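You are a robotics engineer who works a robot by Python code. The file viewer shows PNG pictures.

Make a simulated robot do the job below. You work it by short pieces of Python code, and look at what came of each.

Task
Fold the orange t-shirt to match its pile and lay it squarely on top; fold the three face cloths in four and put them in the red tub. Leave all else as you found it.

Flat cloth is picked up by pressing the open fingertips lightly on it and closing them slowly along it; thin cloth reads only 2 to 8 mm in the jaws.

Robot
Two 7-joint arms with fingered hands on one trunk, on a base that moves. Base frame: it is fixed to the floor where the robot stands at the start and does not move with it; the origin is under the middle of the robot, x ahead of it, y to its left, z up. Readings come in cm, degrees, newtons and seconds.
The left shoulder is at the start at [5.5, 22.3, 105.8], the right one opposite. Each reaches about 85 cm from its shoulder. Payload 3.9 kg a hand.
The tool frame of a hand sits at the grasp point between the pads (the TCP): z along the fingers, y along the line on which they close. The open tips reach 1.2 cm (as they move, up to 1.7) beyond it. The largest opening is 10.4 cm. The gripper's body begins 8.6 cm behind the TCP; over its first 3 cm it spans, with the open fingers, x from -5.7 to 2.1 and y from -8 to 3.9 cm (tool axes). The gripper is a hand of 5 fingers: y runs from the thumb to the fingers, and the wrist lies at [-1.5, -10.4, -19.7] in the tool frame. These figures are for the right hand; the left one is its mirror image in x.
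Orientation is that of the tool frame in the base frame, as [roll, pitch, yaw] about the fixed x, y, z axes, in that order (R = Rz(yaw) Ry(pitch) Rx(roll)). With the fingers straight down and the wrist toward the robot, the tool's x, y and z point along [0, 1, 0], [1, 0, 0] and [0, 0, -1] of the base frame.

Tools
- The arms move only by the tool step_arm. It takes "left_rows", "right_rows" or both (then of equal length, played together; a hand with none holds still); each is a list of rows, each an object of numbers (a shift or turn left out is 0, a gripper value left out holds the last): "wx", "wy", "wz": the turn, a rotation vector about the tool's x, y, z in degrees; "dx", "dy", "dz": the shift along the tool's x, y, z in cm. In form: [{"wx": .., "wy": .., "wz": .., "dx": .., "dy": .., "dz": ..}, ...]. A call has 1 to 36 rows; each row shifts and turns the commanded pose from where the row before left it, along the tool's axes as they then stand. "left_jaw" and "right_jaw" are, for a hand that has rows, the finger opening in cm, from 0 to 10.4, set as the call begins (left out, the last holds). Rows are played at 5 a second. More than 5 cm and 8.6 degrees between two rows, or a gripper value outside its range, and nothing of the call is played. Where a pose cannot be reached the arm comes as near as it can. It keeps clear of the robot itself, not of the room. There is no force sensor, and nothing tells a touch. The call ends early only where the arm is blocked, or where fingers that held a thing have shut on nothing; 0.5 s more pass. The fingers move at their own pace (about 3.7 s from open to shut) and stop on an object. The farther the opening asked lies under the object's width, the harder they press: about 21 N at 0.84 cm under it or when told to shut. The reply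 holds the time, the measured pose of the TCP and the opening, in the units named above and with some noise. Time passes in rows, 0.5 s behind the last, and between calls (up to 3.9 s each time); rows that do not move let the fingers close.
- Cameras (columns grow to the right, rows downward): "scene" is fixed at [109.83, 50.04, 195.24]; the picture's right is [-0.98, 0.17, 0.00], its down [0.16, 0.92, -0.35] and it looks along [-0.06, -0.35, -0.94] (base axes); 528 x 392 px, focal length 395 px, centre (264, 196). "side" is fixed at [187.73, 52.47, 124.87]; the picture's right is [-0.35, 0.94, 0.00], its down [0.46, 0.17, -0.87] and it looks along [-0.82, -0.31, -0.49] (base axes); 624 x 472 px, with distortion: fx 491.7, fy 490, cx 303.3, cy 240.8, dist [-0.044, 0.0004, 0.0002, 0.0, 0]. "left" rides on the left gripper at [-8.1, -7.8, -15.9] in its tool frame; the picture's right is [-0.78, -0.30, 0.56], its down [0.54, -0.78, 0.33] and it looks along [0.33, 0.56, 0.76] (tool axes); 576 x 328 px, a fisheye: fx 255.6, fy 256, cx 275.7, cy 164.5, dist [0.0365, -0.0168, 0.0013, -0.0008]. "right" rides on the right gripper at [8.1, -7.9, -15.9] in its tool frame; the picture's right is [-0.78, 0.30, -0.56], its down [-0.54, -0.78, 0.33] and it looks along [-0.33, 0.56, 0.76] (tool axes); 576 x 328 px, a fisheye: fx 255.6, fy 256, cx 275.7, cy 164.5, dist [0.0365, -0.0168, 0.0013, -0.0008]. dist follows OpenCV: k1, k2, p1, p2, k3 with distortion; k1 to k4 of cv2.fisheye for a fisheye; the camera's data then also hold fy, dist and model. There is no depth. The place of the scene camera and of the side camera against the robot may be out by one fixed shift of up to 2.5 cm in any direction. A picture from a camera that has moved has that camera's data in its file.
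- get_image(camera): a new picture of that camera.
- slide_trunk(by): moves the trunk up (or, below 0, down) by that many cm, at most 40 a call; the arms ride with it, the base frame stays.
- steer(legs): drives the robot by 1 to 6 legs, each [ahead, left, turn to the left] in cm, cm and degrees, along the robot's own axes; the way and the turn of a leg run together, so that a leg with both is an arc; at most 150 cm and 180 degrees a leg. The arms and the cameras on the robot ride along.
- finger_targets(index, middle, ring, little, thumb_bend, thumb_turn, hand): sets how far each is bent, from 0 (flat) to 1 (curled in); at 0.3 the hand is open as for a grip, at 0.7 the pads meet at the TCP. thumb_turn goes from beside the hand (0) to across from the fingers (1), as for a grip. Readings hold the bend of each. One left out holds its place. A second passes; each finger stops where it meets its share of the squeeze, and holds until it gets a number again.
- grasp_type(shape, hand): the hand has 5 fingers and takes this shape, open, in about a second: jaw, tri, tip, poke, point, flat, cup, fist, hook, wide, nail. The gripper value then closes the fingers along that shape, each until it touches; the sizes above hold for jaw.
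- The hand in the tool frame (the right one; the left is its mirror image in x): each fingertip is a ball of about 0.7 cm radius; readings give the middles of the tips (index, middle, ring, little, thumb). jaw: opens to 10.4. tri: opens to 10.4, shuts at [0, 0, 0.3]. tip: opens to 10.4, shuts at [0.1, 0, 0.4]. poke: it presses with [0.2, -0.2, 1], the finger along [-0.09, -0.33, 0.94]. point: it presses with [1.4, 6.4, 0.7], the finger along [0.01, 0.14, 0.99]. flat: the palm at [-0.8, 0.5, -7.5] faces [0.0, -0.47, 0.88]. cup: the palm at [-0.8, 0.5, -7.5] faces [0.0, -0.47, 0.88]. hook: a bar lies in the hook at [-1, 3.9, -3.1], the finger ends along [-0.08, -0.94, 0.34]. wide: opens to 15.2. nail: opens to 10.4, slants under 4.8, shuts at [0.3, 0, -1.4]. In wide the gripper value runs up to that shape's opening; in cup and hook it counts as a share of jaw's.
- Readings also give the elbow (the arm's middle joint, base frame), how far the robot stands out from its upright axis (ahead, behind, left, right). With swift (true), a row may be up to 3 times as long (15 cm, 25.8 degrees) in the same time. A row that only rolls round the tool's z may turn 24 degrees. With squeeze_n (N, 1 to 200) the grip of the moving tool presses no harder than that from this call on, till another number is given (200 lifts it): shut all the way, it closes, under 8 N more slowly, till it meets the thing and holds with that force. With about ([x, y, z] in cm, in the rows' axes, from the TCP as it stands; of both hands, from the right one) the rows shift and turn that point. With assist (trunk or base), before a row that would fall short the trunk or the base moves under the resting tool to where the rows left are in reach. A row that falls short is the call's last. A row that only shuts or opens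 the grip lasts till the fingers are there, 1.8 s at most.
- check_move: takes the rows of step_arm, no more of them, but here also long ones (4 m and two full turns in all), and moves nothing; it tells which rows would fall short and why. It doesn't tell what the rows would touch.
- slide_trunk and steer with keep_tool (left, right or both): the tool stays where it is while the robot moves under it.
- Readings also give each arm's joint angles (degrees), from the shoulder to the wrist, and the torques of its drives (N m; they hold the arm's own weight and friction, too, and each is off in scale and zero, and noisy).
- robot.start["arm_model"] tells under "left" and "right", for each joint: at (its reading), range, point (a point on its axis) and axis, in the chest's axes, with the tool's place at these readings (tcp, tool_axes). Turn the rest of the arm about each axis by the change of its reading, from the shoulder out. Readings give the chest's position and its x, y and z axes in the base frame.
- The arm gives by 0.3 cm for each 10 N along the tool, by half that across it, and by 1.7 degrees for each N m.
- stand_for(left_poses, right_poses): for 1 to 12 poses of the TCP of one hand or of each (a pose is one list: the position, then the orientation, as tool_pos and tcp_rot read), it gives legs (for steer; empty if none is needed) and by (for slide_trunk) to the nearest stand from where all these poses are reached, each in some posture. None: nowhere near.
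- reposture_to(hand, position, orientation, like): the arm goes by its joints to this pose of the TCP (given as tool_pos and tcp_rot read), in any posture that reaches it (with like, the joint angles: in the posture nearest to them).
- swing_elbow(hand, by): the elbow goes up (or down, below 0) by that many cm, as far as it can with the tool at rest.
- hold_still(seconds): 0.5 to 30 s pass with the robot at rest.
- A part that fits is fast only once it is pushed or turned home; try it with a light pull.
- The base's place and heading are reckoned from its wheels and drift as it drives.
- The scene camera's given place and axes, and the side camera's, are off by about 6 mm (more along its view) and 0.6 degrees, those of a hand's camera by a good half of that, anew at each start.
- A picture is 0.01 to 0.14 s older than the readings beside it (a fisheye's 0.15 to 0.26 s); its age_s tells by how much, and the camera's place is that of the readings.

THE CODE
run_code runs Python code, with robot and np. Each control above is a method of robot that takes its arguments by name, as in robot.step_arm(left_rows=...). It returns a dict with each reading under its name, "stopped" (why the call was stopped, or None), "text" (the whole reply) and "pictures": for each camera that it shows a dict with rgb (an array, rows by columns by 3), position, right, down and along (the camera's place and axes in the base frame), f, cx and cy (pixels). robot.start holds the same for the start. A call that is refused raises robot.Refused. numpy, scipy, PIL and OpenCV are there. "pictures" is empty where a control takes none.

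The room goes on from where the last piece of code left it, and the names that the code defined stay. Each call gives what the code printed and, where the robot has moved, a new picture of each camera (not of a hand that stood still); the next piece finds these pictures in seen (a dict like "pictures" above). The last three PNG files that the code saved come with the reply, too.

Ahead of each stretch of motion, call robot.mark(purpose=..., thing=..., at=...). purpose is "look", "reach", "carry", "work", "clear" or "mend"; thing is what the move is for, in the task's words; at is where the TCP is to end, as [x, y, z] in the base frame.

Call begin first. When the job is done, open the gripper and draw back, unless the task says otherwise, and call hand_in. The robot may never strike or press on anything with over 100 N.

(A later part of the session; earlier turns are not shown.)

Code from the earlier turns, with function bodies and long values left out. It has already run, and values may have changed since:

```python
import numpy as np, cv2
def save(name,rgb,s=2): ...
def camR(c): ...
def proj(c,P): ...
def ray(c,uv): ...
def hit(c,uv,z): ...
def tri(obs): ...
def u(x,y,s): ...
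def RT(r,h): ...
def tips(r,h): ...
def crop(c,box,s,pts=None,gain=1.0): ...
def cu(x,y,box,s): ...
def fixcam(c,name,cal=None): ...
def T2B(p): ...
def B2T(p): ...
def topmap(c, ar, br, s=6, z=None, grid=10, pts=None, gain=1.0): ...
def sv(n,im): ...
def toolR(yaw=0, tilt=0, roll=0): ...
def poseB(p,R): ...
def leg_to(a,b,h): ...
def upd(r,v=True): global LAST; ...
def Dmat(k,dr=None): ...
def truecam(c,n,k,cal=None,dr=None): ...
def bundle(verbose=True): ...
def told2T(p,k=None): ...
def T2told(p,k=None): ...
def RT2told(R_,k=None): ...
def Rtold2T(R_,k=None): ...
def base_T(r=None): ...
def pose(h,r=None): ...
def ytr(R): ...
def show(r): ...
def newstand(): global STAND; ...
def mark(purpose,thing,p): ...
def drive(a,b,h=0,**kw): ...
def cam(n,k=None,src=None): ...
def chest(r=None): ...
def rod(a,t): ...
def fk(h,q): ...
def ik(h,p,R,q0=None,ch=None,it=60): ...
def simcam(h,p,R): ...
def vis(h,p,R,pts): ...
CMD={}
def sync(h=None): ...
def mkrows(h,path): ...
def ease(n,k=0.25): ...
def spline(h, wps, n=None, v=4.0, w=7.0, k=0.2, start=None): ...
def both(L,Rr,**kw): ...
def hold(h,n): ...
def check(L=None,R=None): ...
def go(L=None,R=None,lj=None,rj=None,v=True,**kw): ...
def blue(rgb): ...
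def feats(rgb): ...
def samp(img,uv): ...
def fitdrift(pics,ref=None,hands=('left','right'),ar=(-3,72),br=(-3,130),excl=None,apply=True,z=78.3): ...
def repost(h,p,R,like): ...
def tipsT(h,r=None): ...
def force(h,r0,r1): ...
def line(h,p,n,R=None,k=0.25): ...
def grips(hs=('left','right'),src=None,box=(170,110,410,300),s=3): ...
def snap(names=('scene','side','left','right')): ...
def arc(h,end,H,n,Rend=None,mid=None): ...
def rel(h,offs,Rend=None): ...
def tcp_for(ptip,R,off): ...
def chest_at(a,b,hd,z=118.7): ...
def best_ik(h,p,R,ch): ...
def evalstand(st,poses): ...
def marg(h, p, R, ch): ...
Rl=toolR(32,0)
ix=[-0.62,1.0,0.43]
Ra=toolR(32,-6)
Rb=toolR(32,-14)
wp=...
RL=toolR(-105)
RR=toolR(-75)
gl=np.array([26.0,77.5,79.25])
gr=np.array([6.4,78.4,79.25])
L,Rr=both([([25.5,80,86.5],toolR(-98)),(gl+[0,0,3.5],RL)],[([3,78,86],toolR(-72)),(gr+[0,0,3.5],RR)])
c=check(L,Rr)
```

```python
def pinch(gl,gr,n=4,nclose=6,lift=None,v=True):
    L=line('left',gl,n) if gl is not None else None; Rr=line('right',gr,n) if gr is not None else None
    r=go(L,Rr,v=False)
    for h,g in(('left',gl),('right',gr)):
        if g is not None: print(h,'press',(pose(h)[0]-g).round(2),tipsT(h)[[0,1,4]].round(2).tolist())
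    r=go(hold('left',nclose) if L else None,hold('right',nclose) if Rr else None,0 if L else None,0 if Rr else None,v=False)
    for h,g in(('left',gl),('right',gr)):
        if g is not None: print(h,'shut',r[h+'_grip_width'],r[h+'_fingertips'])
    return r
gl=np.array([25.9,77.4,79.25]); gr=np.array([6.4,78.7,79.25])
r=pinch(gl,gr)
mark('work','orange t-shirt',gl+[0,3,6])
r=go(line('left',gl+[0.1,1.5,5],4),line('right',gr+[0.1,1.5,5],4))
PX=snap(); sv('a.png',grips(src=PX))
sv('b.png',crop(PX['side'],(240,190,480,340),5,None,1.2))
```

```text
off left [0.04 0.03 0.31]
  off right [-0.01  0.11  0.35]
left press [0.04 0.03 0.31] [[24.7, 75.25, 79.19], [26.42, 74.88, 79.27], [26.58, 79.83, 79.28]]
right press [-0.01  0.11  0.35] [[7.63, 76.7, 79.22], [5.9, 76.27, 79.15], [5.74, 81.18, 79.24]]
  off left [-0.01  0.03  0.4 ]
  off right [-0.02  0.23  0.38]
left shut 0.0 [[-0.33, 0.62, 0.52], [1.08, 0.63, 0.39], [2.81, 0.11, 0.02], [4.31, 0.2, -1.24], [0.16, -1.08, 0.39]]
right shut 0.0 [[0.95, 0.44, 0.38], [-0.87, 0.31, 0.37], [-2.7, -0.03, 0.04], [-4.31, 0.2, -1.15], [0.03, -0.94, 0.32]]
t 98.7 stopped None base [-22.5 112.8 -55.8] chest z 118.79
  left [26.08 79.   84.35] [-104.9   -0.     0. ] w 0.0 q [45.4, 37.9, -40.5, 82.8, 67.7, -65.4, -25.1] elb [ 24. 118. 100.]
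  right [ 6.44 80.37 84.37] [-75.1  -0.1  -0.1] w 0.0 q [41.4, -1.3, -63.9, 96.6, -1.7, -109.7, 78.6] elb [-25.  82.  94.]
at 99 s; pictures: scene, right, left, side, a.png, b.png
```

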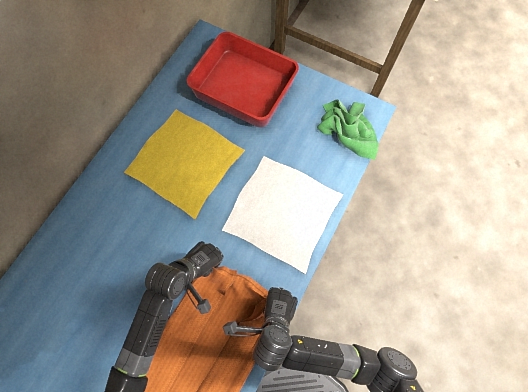

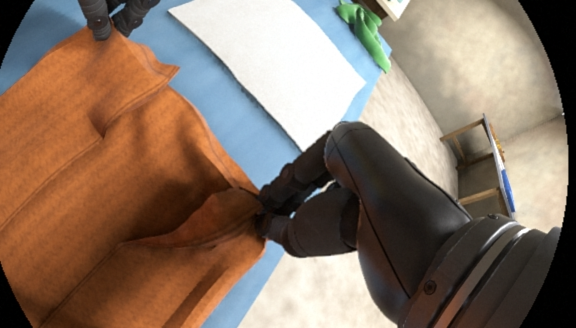

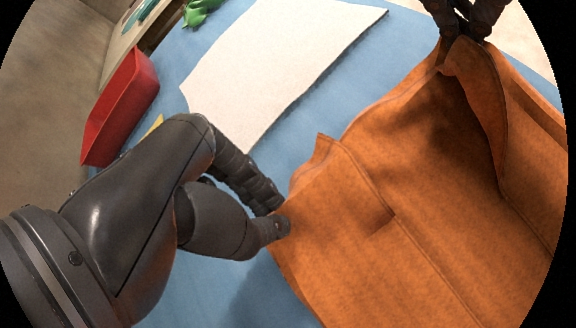

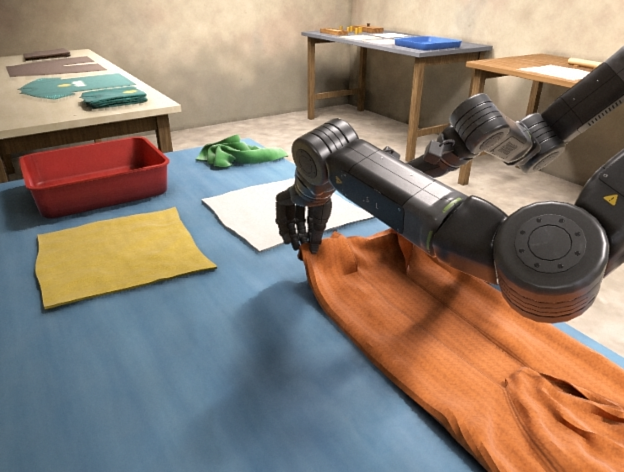

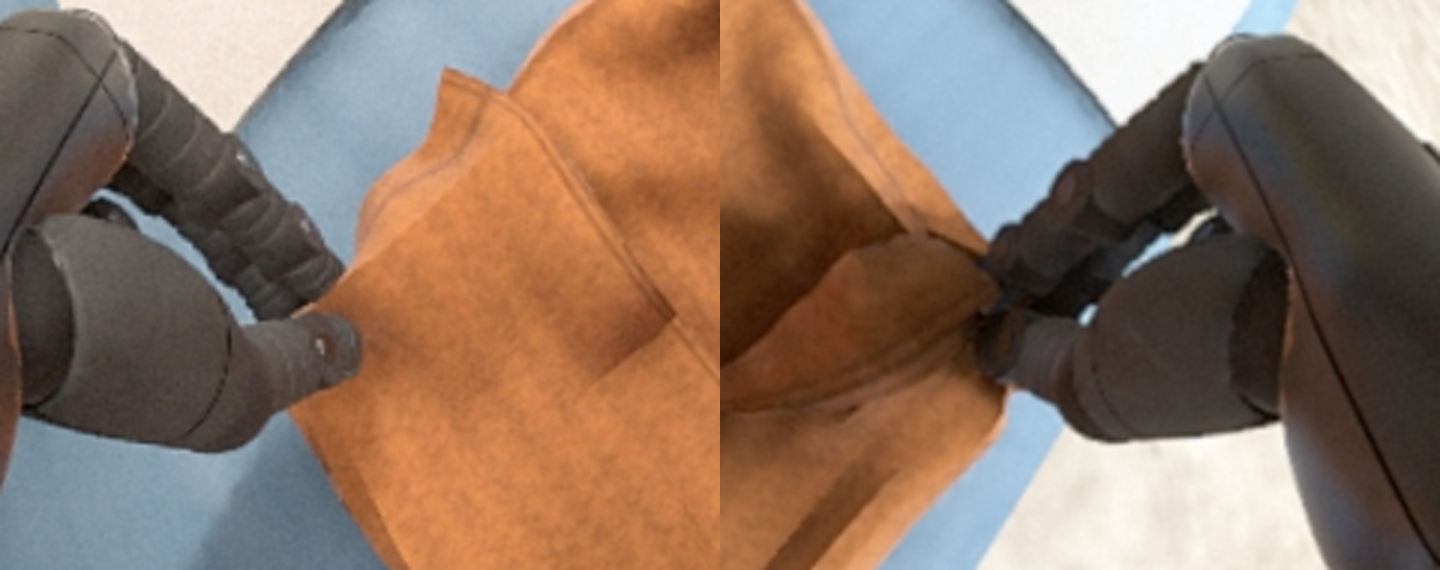

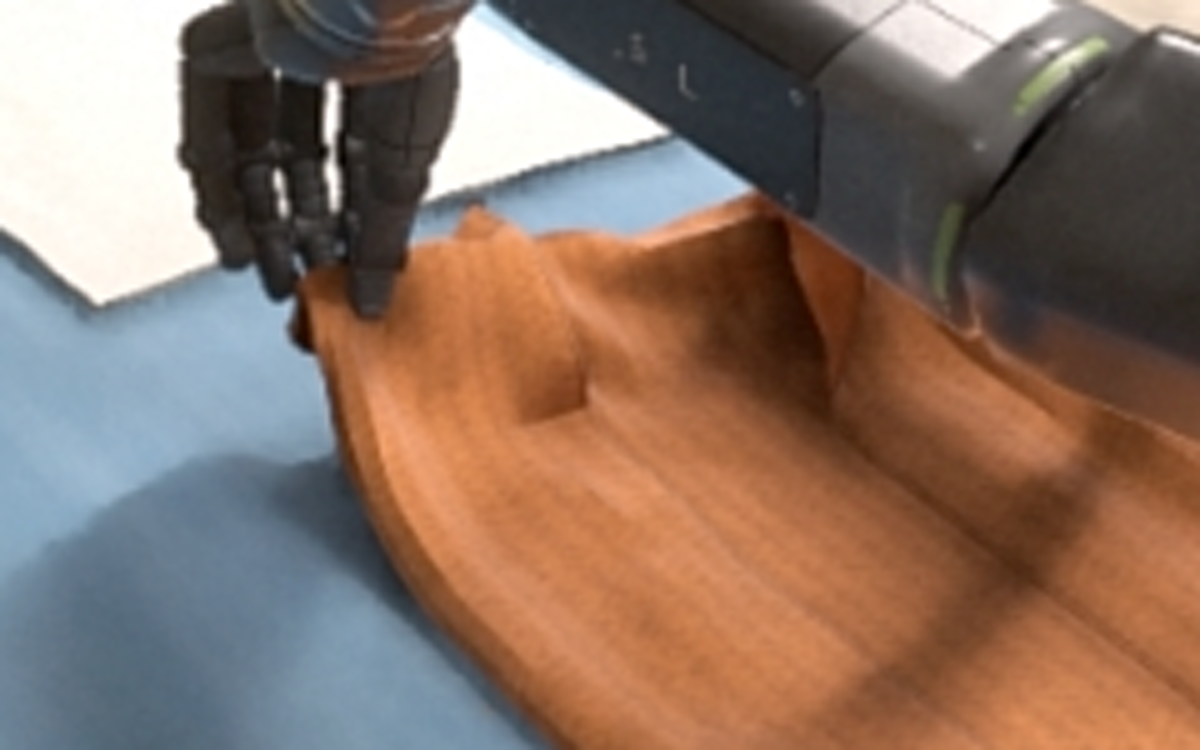

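```python
for bb,z,tl in((88,97,12),(87,96,20),(85,95,12)):
    L,Rr=both([([27.0,bb-1.0,z],toolR(-105,tl))],[([6.8,bb,z],toolR(-72,tl))],v=3,w=5)
    print(bb,z,tl,check(L,Rr)[:230]); 
    q,e,el=ik('right',*Rr[-1]); print(q.round(0),e,el.round(0))
    ch=chest_at(-22.5,155,-55.8)
    for p,R in(([8.3,133,90],toolR(-68,8)),([8.3,138,81.5],toolR(-62,5))):
        q,e,el=ik('right',p,R,q,ch); print('   ',q.round(0),round(e,2),el.round(0))
```

```text
88 97 12 every row is in reach
left fingertips at the last pose, as now bent (base frame): [[120.6, 32.7, 96.7], [121.5, 31.7, 96.8], [122.9, 30.7, 97.1], [123.9, 29.5, 98.2], [122.2, 33.4, 96.4]]
right fingertips at the last pose, as now 
[  23.  -20.  -58.  111.  -44. -112.   49.] 2.0846176900282334 [-22.  96.  91.]
    [  24.  -20.  -62.  101.  -36. -112.   58.] 0.06 [-22. 138.  91.]
    [  16.  -17.  -68.   95.  -34. -102.   65.] 0.0 [-26. 140.  89.]
87 96 20 every row is in reach
left fingertips at the last pose, as now bent (base frame): [[120.0, 31.9, 95.8], [120.8, 30.9, 95.9], [122.3, 29.9, 96.1], [123.4, 28.9, 97.2], [121.5, 32.6, 95.3]]
right fingertips at the last pose, as now 
[  24.  -20.  -62.  108.  -50. -112.   51.] 0.03801389937315215 [-22.  96.  91.]
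    [  24.  -20.  -62.  101.  -36. -112.   58.] 0.06 [-22. 138.  91.]
    [  16.  -17.  -68.   95.  -34. -102.   65.] 0.0 [-26. 140.  89.]
85 95 12 every row is in reach
left fingertips at the last pose, as now bent (base frame): [[118.7, 30.4, 94.7], [119.6, 29.4, 94.8], [121.0, 28.3, 95.1], [122.0, 27.2, 96.2], [120.3, 31.1, 94.4]]
right fingertips at the last pose, as now 
[  25.  -20.  -54.  107.  -42. -112.   48.] 0.30768037300309053 [-22.  95.  91.]
    [  24.  -20.  -62.  101.  -36. -112.   58.] 0.06 [-22. 138.  91.]
    [  16.  -17.  -68.   95.  -34. -102.   65.] 0.0 [-26. 140.  89.]
at 99 s; pictures: scene, side
```

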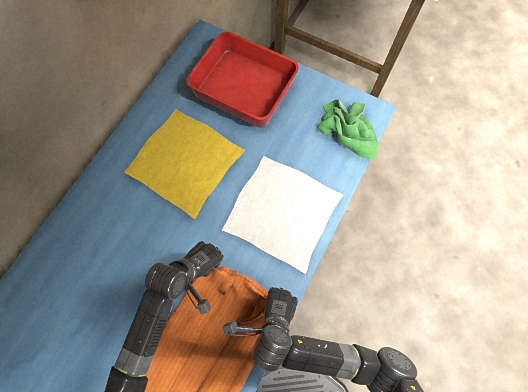

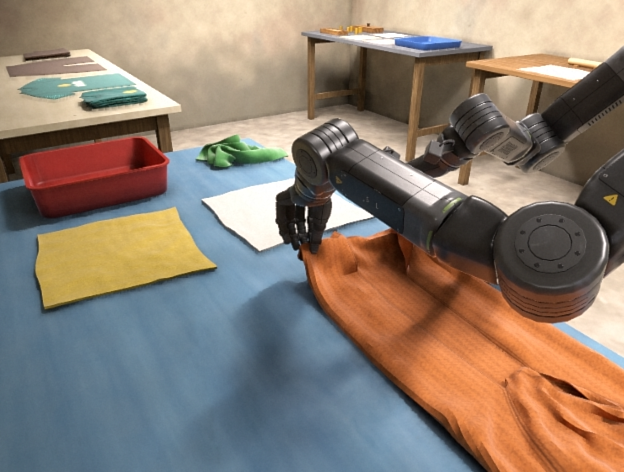

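```python
L,Rr=both([([26.5,82,91],toolR(-105,10)),([27.0,86,96],toolR(-105,20))],[([6.6,83,91],toolR(-72,10)),([6.8,87,96],toolR(-70,20))],v=3,w=5)
c=check(L,Rr); print(c[:100])
mark('work','orange t-shirt',[28.7,129,96])
if c.startswith('every'):
    r=go(L,Rr); PH=snap(('scene','side'))
    r=drive(-21.0,155,-55.8); sync()
    PX=snap()
    sv('a.png',np.hstack([PH['side']['rgb'],PX['side']['rgb']]))
    sv('b.png',topmap(cam('scene',src=PX),(-10,45),(60,125),16,z=78.6,grid=5))
```

```text
every row is in reach
left fingertips at the last pose, as now bent (base frame): [[120.0, 31.9, 95.
t 102.5 stopped None base [-22.5 112.8 -55.8] chest z 118.84
  left [27.05 86.09 95.93] [-1.047e+02  2.020e+01 -1.000e-01] w 0.0 q [30.2, 57.2, -21.8, 103.7, 89.3, -54.3, -29.5] elb [ 26. 130. 104.]
  right [ 6.84 87.24 96.07] [-70.1  20.    0.1] w 0.0 q [92.9, -10.7, -104.9, 109.0, 44.2, -115.1, 129.9] elb [-15.  77. 119.]
t 106.2 stopped None base [-20.5 153.9 -56.1] chest z 118.84
  left [ 28.8  127.39  95.95] [-1.047e+02  2.020e+01 -1.000e-01] w 0.0 q [30.2, 57.2, -21.7, 103.7, 89.4, -54.3, -29.6] elb [ 27. 171. 104.]
  right [  8.58 128.55  96.08] [-70.1  20.    0.1] w 0.0 q [92.9, -10.7, -104.9, 108.9, 44.2, -115.1, 129.9] elb [-13. 118. 119.]
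at 106 s; pictures: scene, right, left, side, a.png, b.png
```

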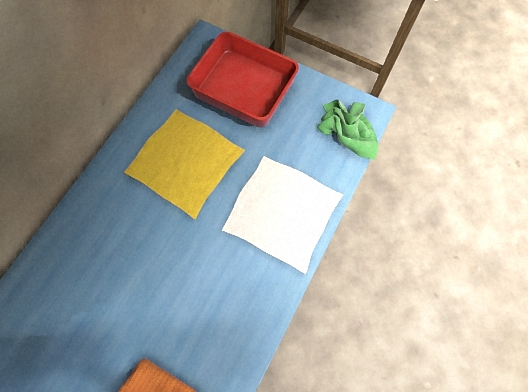

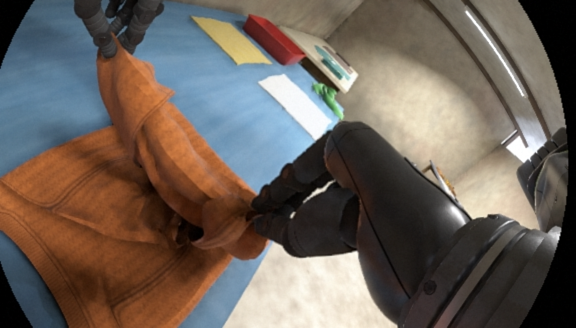

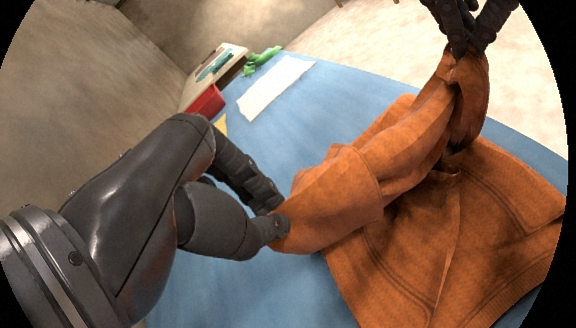

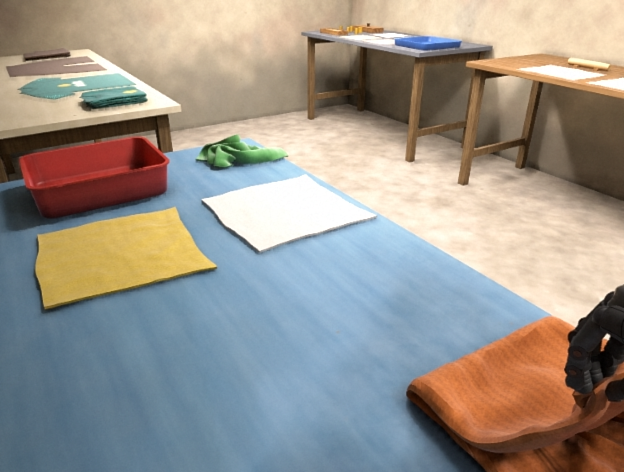

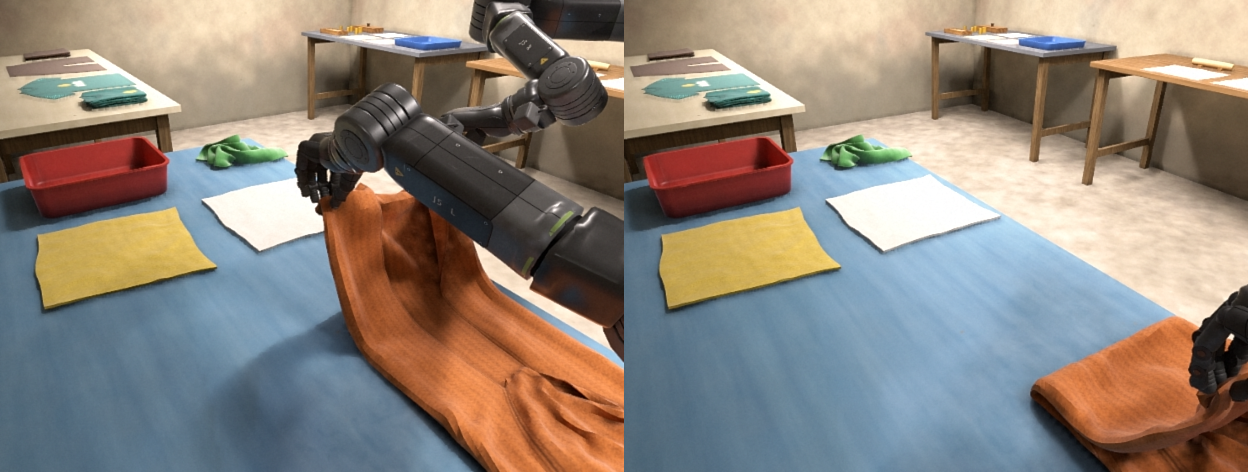

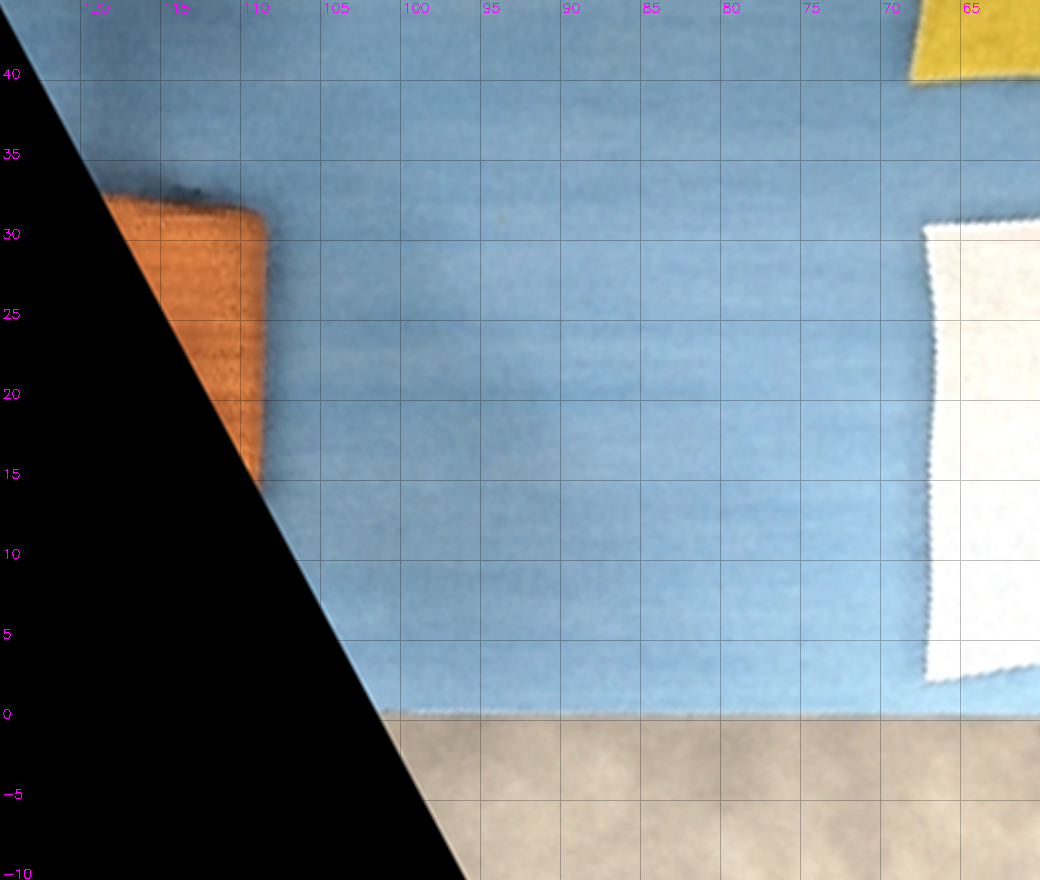

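```python
P8=PX
fitdrift(PX,apply=False)
sv('a.png',np.hstack([topmap(cam('left',src=PX),(-5,45),(100,150),14,z=78.6,grid=5),topmap(cam('right',src=PX),(-5,45),(100,150),14,z=78.6,grid=5)]))
sv('b.png',np.hstack([topmap(cam('left',src=PX),(-5,80),(20,110),8,z=78.3,grid=10),topmap(cam('right',src=PX),(-5,80),(20,110),8,z=78.3,grid=10)]))
sv('c.png',crop(PX['side'],(390,270,624,472),5,None,1.2))
```

```text
drift [0.65 1.95 1.63] -> [-0.33  3.4   2.45] {'left': 5361, 'right': 2139} rms 0.299
at 106 s; pictures: a.png, b.png, c.png
```

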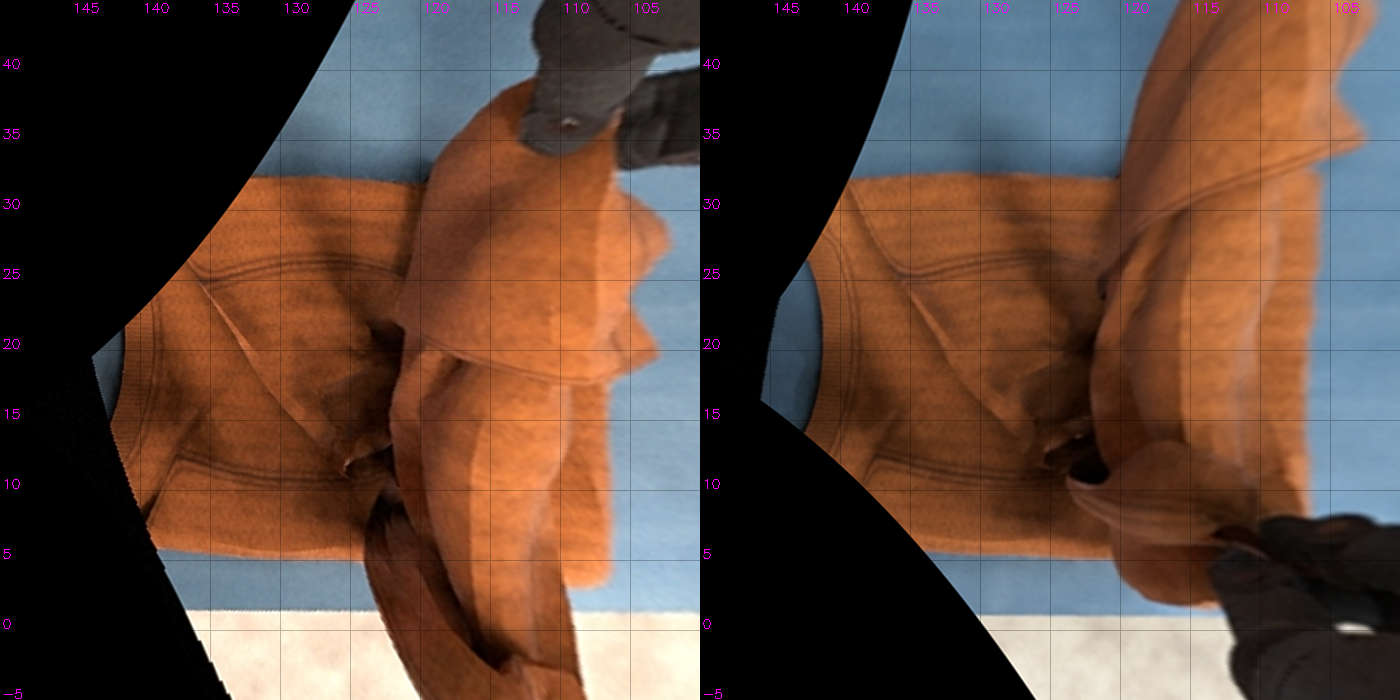

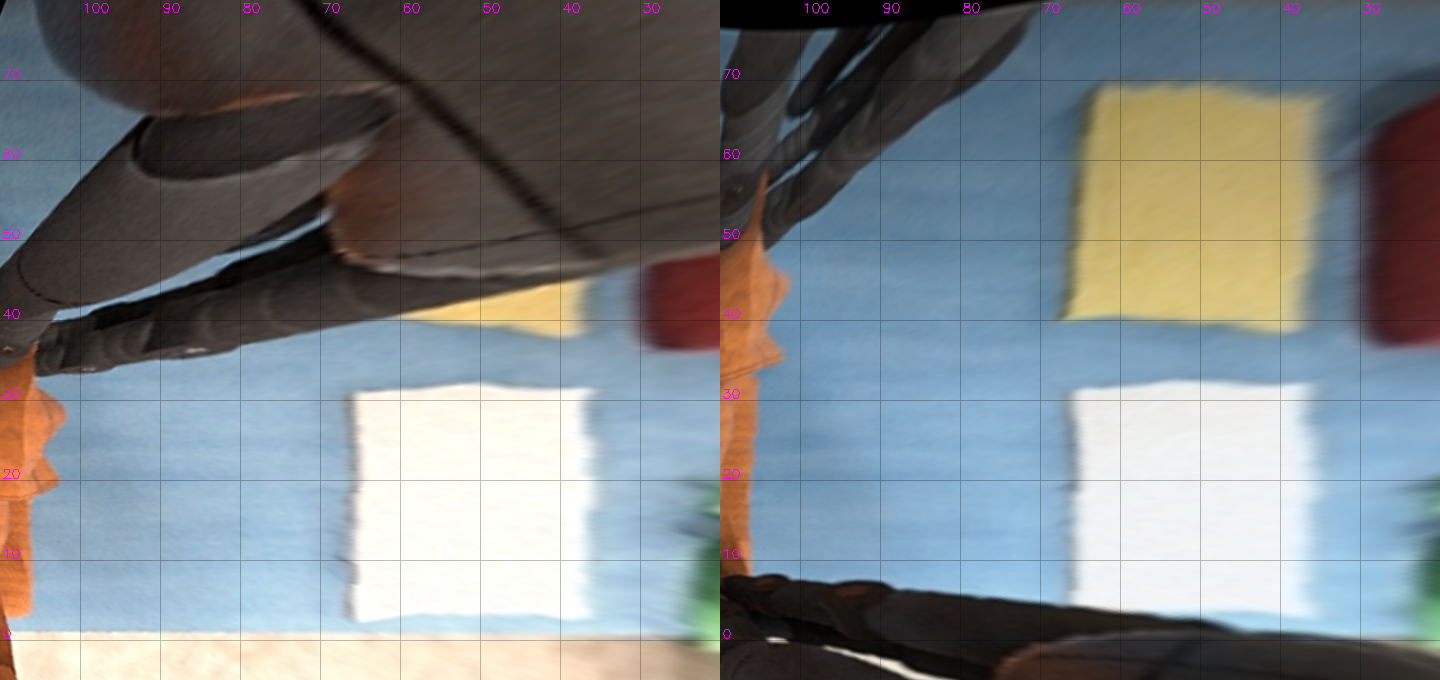

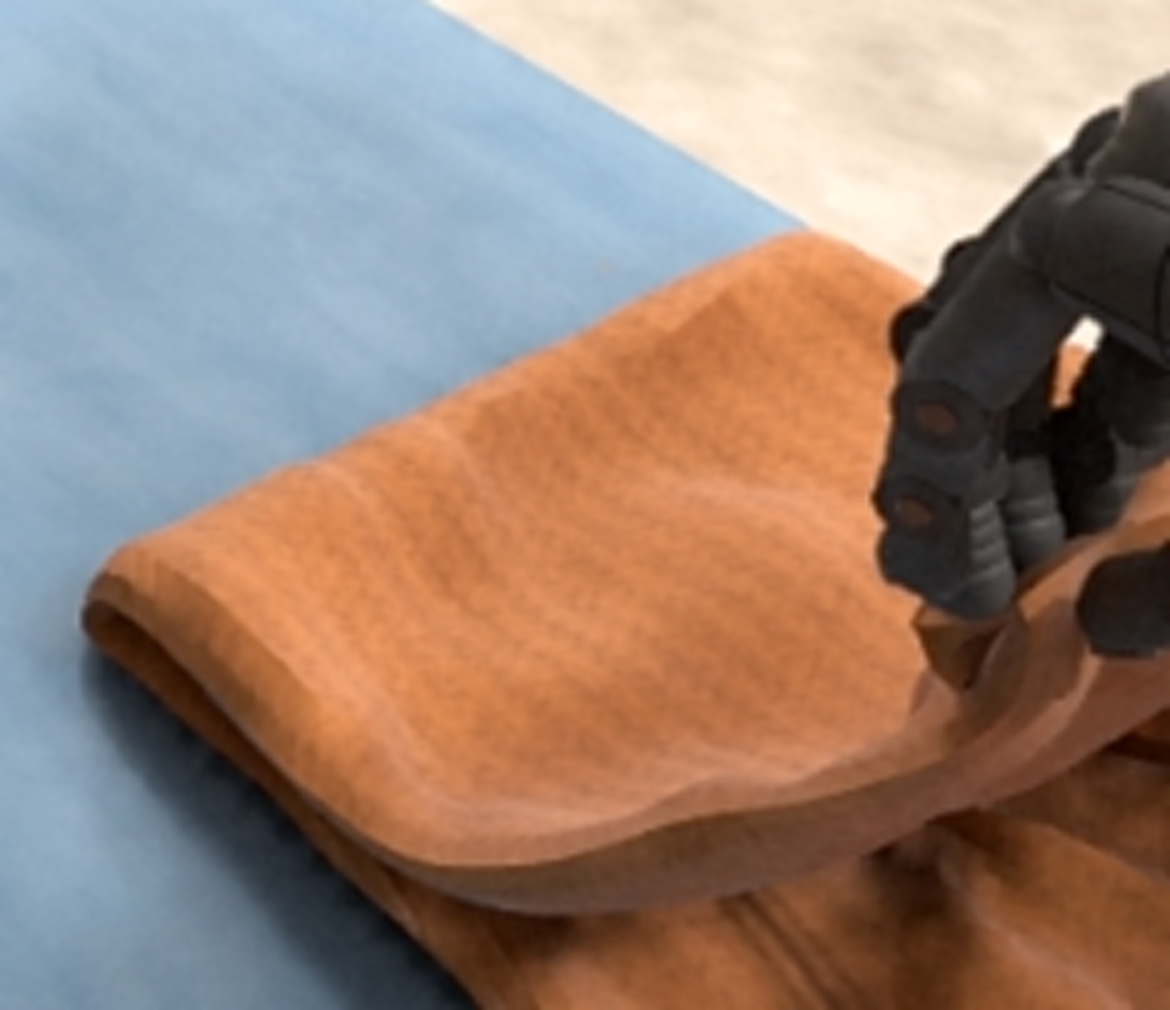

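```python
L,Rr=both([([28.9,133.5,89.5],toolR(-105,18)),([29.0,137.2,81.3],toolR(-105,15))],[([8.7,134.3,89.5],toolR(-68,16)),([8.7,137.9,81.3],toolR(-66,12))],v=2.2,w=5)
c=check(L,Rr); print(len(L),c[:250])
mark('work','orange t-shirt',[29,137.2,81.3])
if c.startswith('every'):
    r=go(L,Rr)
    PX=snap()
    sv('a.png',np.hstack([topmap(cam('left',src=PX),(-5,45),(100,150),14,z=79.3,grid=5),topmap(cam('right',src=PX),(-5,45),(100,150),14,z=79.3,grid=5)]))
    sv('b.png',topmap(cam('scene',src=PX),(-10,45),(90,125),16,z=79,grid=5))
```

```text
10 every row is in reach
left fingertips at the last pose, as now bent (base frame): [[154.0, 69.9, 81.0], [155.0, 68.9, 81.1], [156.4, 67.9, 81.3], [157.5, 66.8, 82.5], [155.6, 70.6, 80.8]]
right fingertips at the last pose, as now bent (base frame): [
t 109.4 stopped None base [-20.5 153.9 -56.1] chest z 118.87
  left [ 29.04 137.05  81.37] [-104.9   15.1    0. ] w 0.0 q [1.8, 61.7, -15.1, 101.4, 97.2, -41.8, -51.2] elb [ 24. 179. 103.]
  right [  8.67 137.83  81.25] [-66.   12.2  -0. ] w 0.0 q [62.3, -16.6, -110.3, 95.9, 21.1, -113.3, 123.4] elb [-14. 124. 103.]
at 109 s; pictures: scene, right, left, side, a.png, b.png
```

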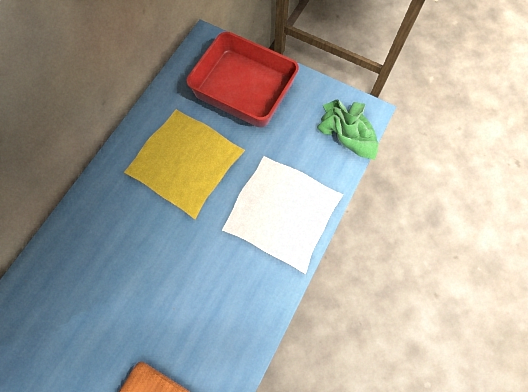

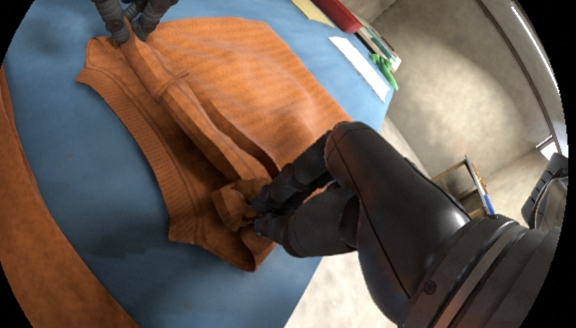

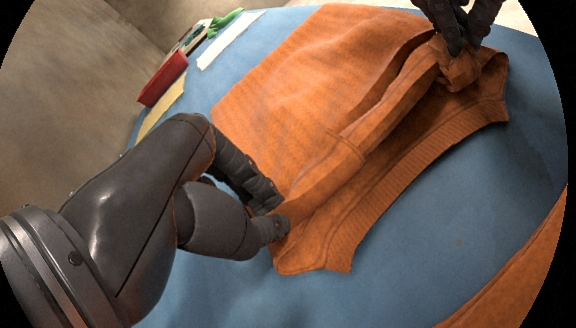

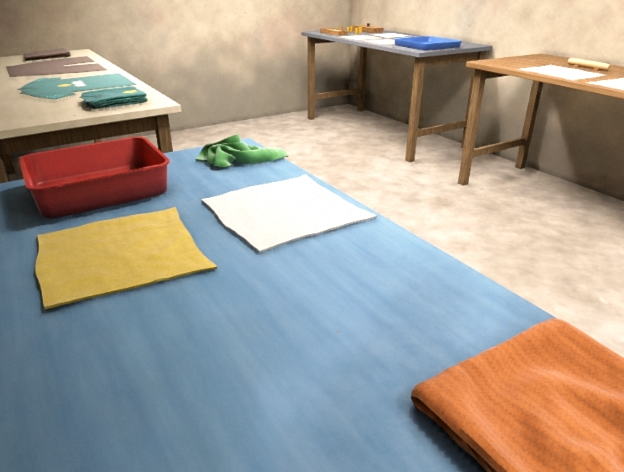

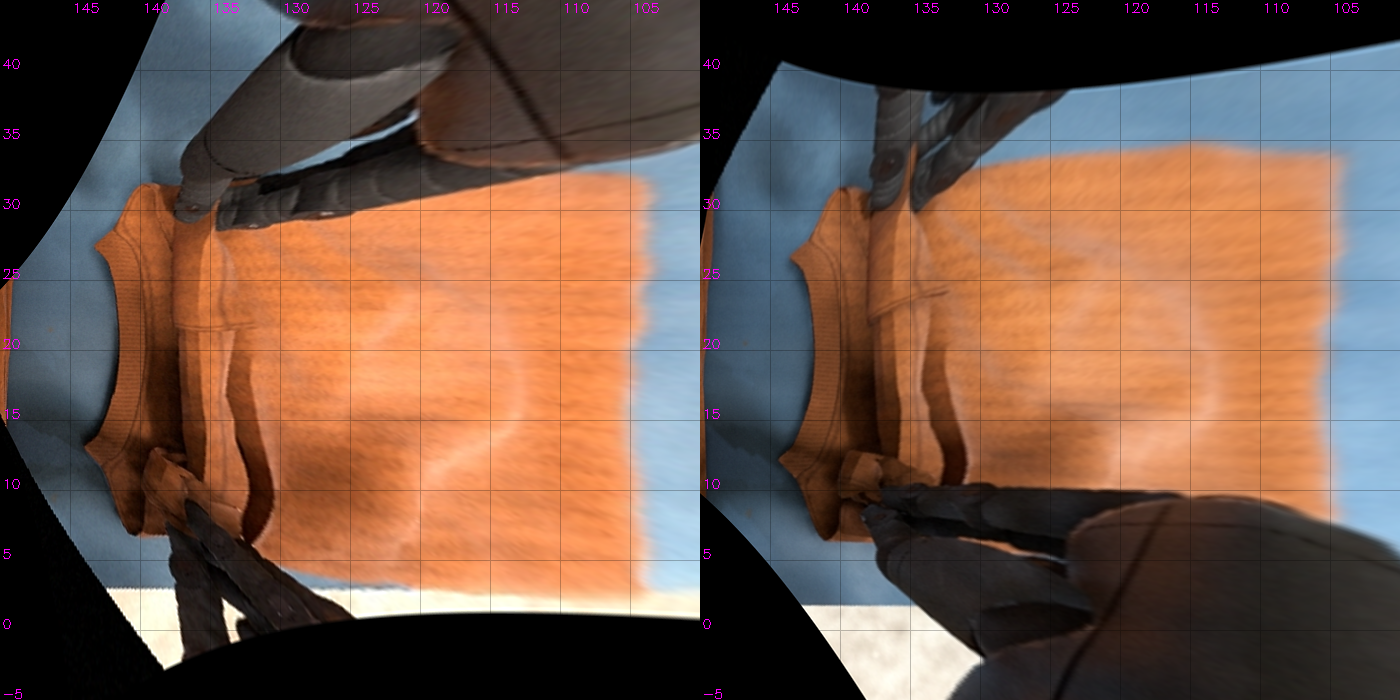

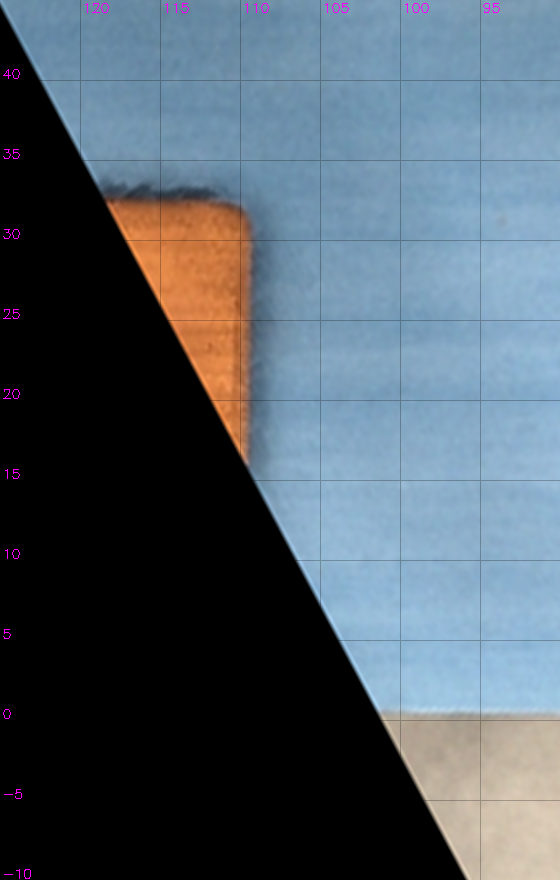

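```python
r=go(line('left',CMD['left'][0]+[0,1.0,0],1),line('right',CMD['right'][0]+[0,0.8,0],1),v=False)
mark('clear','orange t-shirt',[29,130,92])
offs=[[0,0,0],[0,0,0],[0,.1,.1],[0,.2,.3],[0,.3,.7],[0,.4,1.3],[0,.3,2.2],[0,-.2,3.6],[0,-1.2,5.2],[0,-3,6.8],[0,-5.5,8],[0,-8.5,8.8],[0,-11.5,9],[0,-14,9]]
L=rel('left',offs,toolR(-105,4)); Rr=rel('right',offs,toolR(-72,4))
c=check(L,Rr); print(c[:250])
if c.startswith('every'):
    r=go(L,Rr,4.5,4.5)
    PX=snap()
    sv('a.png',np.hstack([topmap(cam('left',src=PX),(-5,45),(100,150),14,z=79.5,grid=5),topmap(cam('right',src=PX),(-5,45),(100,150),14,z=79.5,grid=5)]))
    sv('c.png',crop(PX['side'],(390,270,624,472),5,None,1.2))
```

```text
every row is in reach
left fingertips at the last pose, as now bent (base frame): [[145.8, 60.0, 89.9], [146.7, 59.0, 90.0], [148.1, 57.9, 90.3], [148.9, 56.7, 91.5], [147.4, 60.7, 89.9]]
right fingertips at the last pose, as now bent (base frame): [
t 115.6 stopped None base [-20.5 153.9 -56.1] chest z 118.88
  left [ 28.91 124.    90.29] [-1.052e+02  4.100e+00  1.000e-01] w 4.46 q [42.6, 46.2, -33.6, 93.2, 74.0, -67.8, -24.1] elb [ 27. 164. 102.]
  right [  8.69 124.49  90.19] [-72.    4.1  -0.2] w 4.44 q [79.5, 0.4, -96.6, 102.5, 40.1, -105.8, 115.3] elb [-18. 115. 112.]
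at 116 s; pictures: scene, right, left, side, a.png, c.png
```

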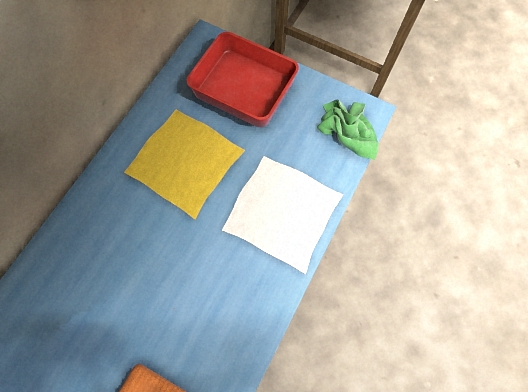

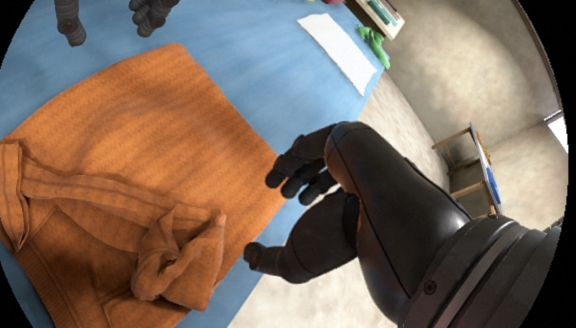

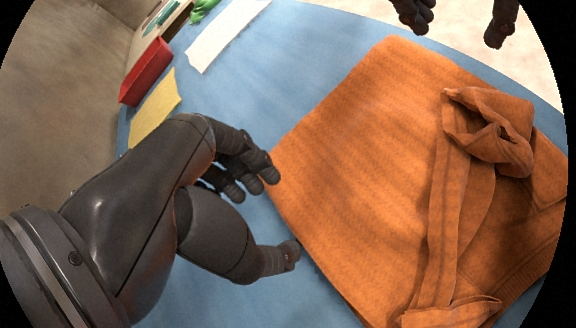

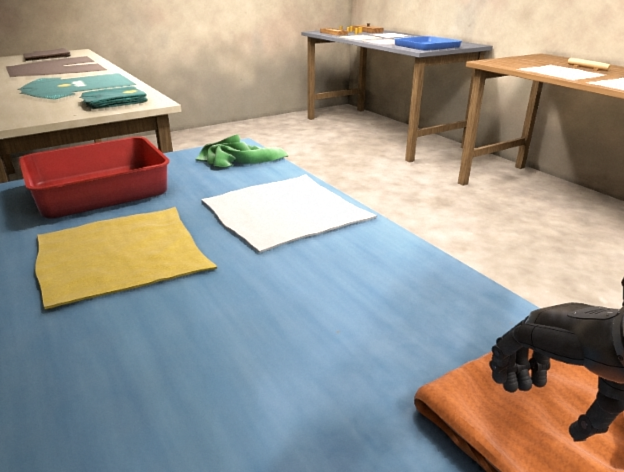

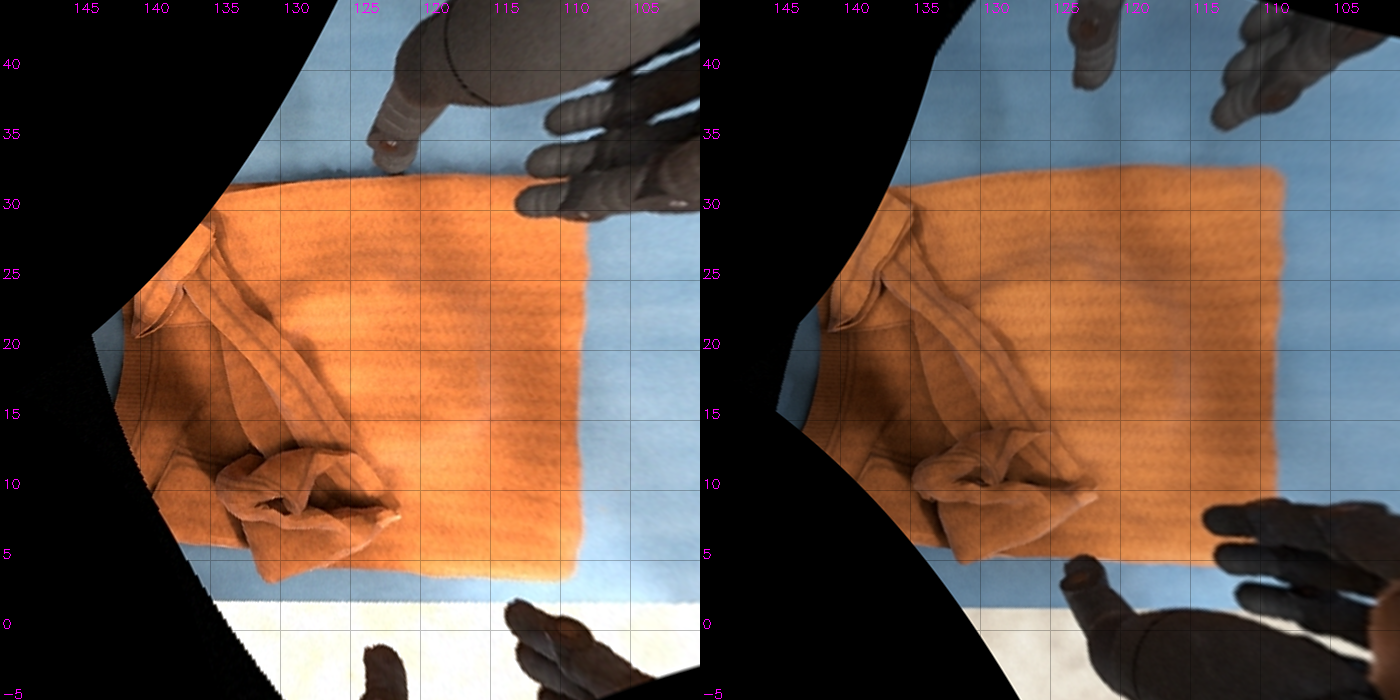

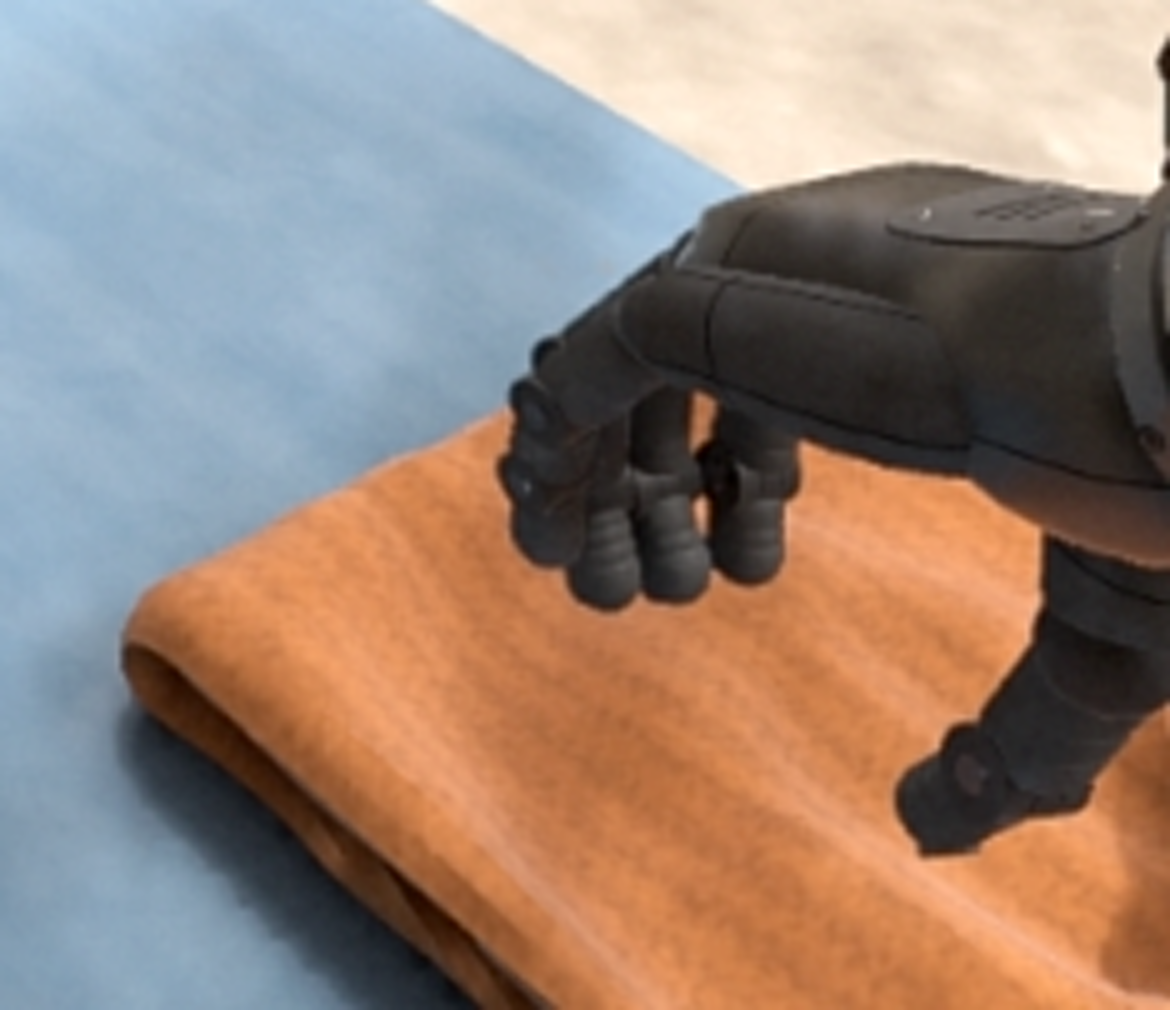

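```python
RL=toolR(-98,-7); RR=toolR(-82,-7)
gl=np.array([29.5,110.3,79.3]); gr=np.array([7.7,110.6,79.3])
L,Rr=both([(gl+[0,1,6],RL),(gl+[0,0,3.5],RL)],[(gr+[0,1,6],RR),(gr+[0,0,3.5],RR)],v=3)
c=check(L+[(gl,RL)],Rr+[(gr,RR)]); print(len(L),c[:250])
mark('reach','orange t-shirt',gl)
if c.startswith('every'):
    r=go(L,Rr,4.0,4.0)
    PX=snap()
    sv('a.png',np.hstack([topmap(cam('left',src=PX),(12,40),(98,126),24,z=79.3,grid=5,pts=tipsT('left')),topmap(cam('right',src=PX),(-4,24),(98,126),24,z=79.3,grid=5,pts=tipsT('right'))]))
    sv('c.png',crop(cam('side',src=PX),(360,270,624,472),5,np.r_[T2B(tipsT('left')),T2B(tipsT('right'))],1.2))
```

```text
7 every row is in reach
left fingertips at the last pose, as now bent (base frame): [[135.6, 47.8, 78.6], [136.6, 46.5, 78.6], [137.7, 45.2, 78.9], [138.4, 43.9, 80.1], [140.4, 51.3, 79.4]]
right fingertips at the last pose, as now bent (base frame): [
t 118.3 stopped None base [-20.5 153.9 -56.1] chest z 118.89
  left [ 29.47 110.11  82.82] [-97.9  -7.   -0.2] w 3.98 q [61.2, 17.6, -45.4, 47.8, 59.5, -65.3, -27.1] elb [ 22. 147. 104.]
  right [  7.7  110.41  82.71] [-82.   -6.9  -0.1] w 4.09 q [74.2, 11.3, -93.3, 81.7, 43.9, -86.4, 101.5] elb [-24. 112. 109.]
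at 118 s; pictures: scene, right, left, side, a.png, c.png
```

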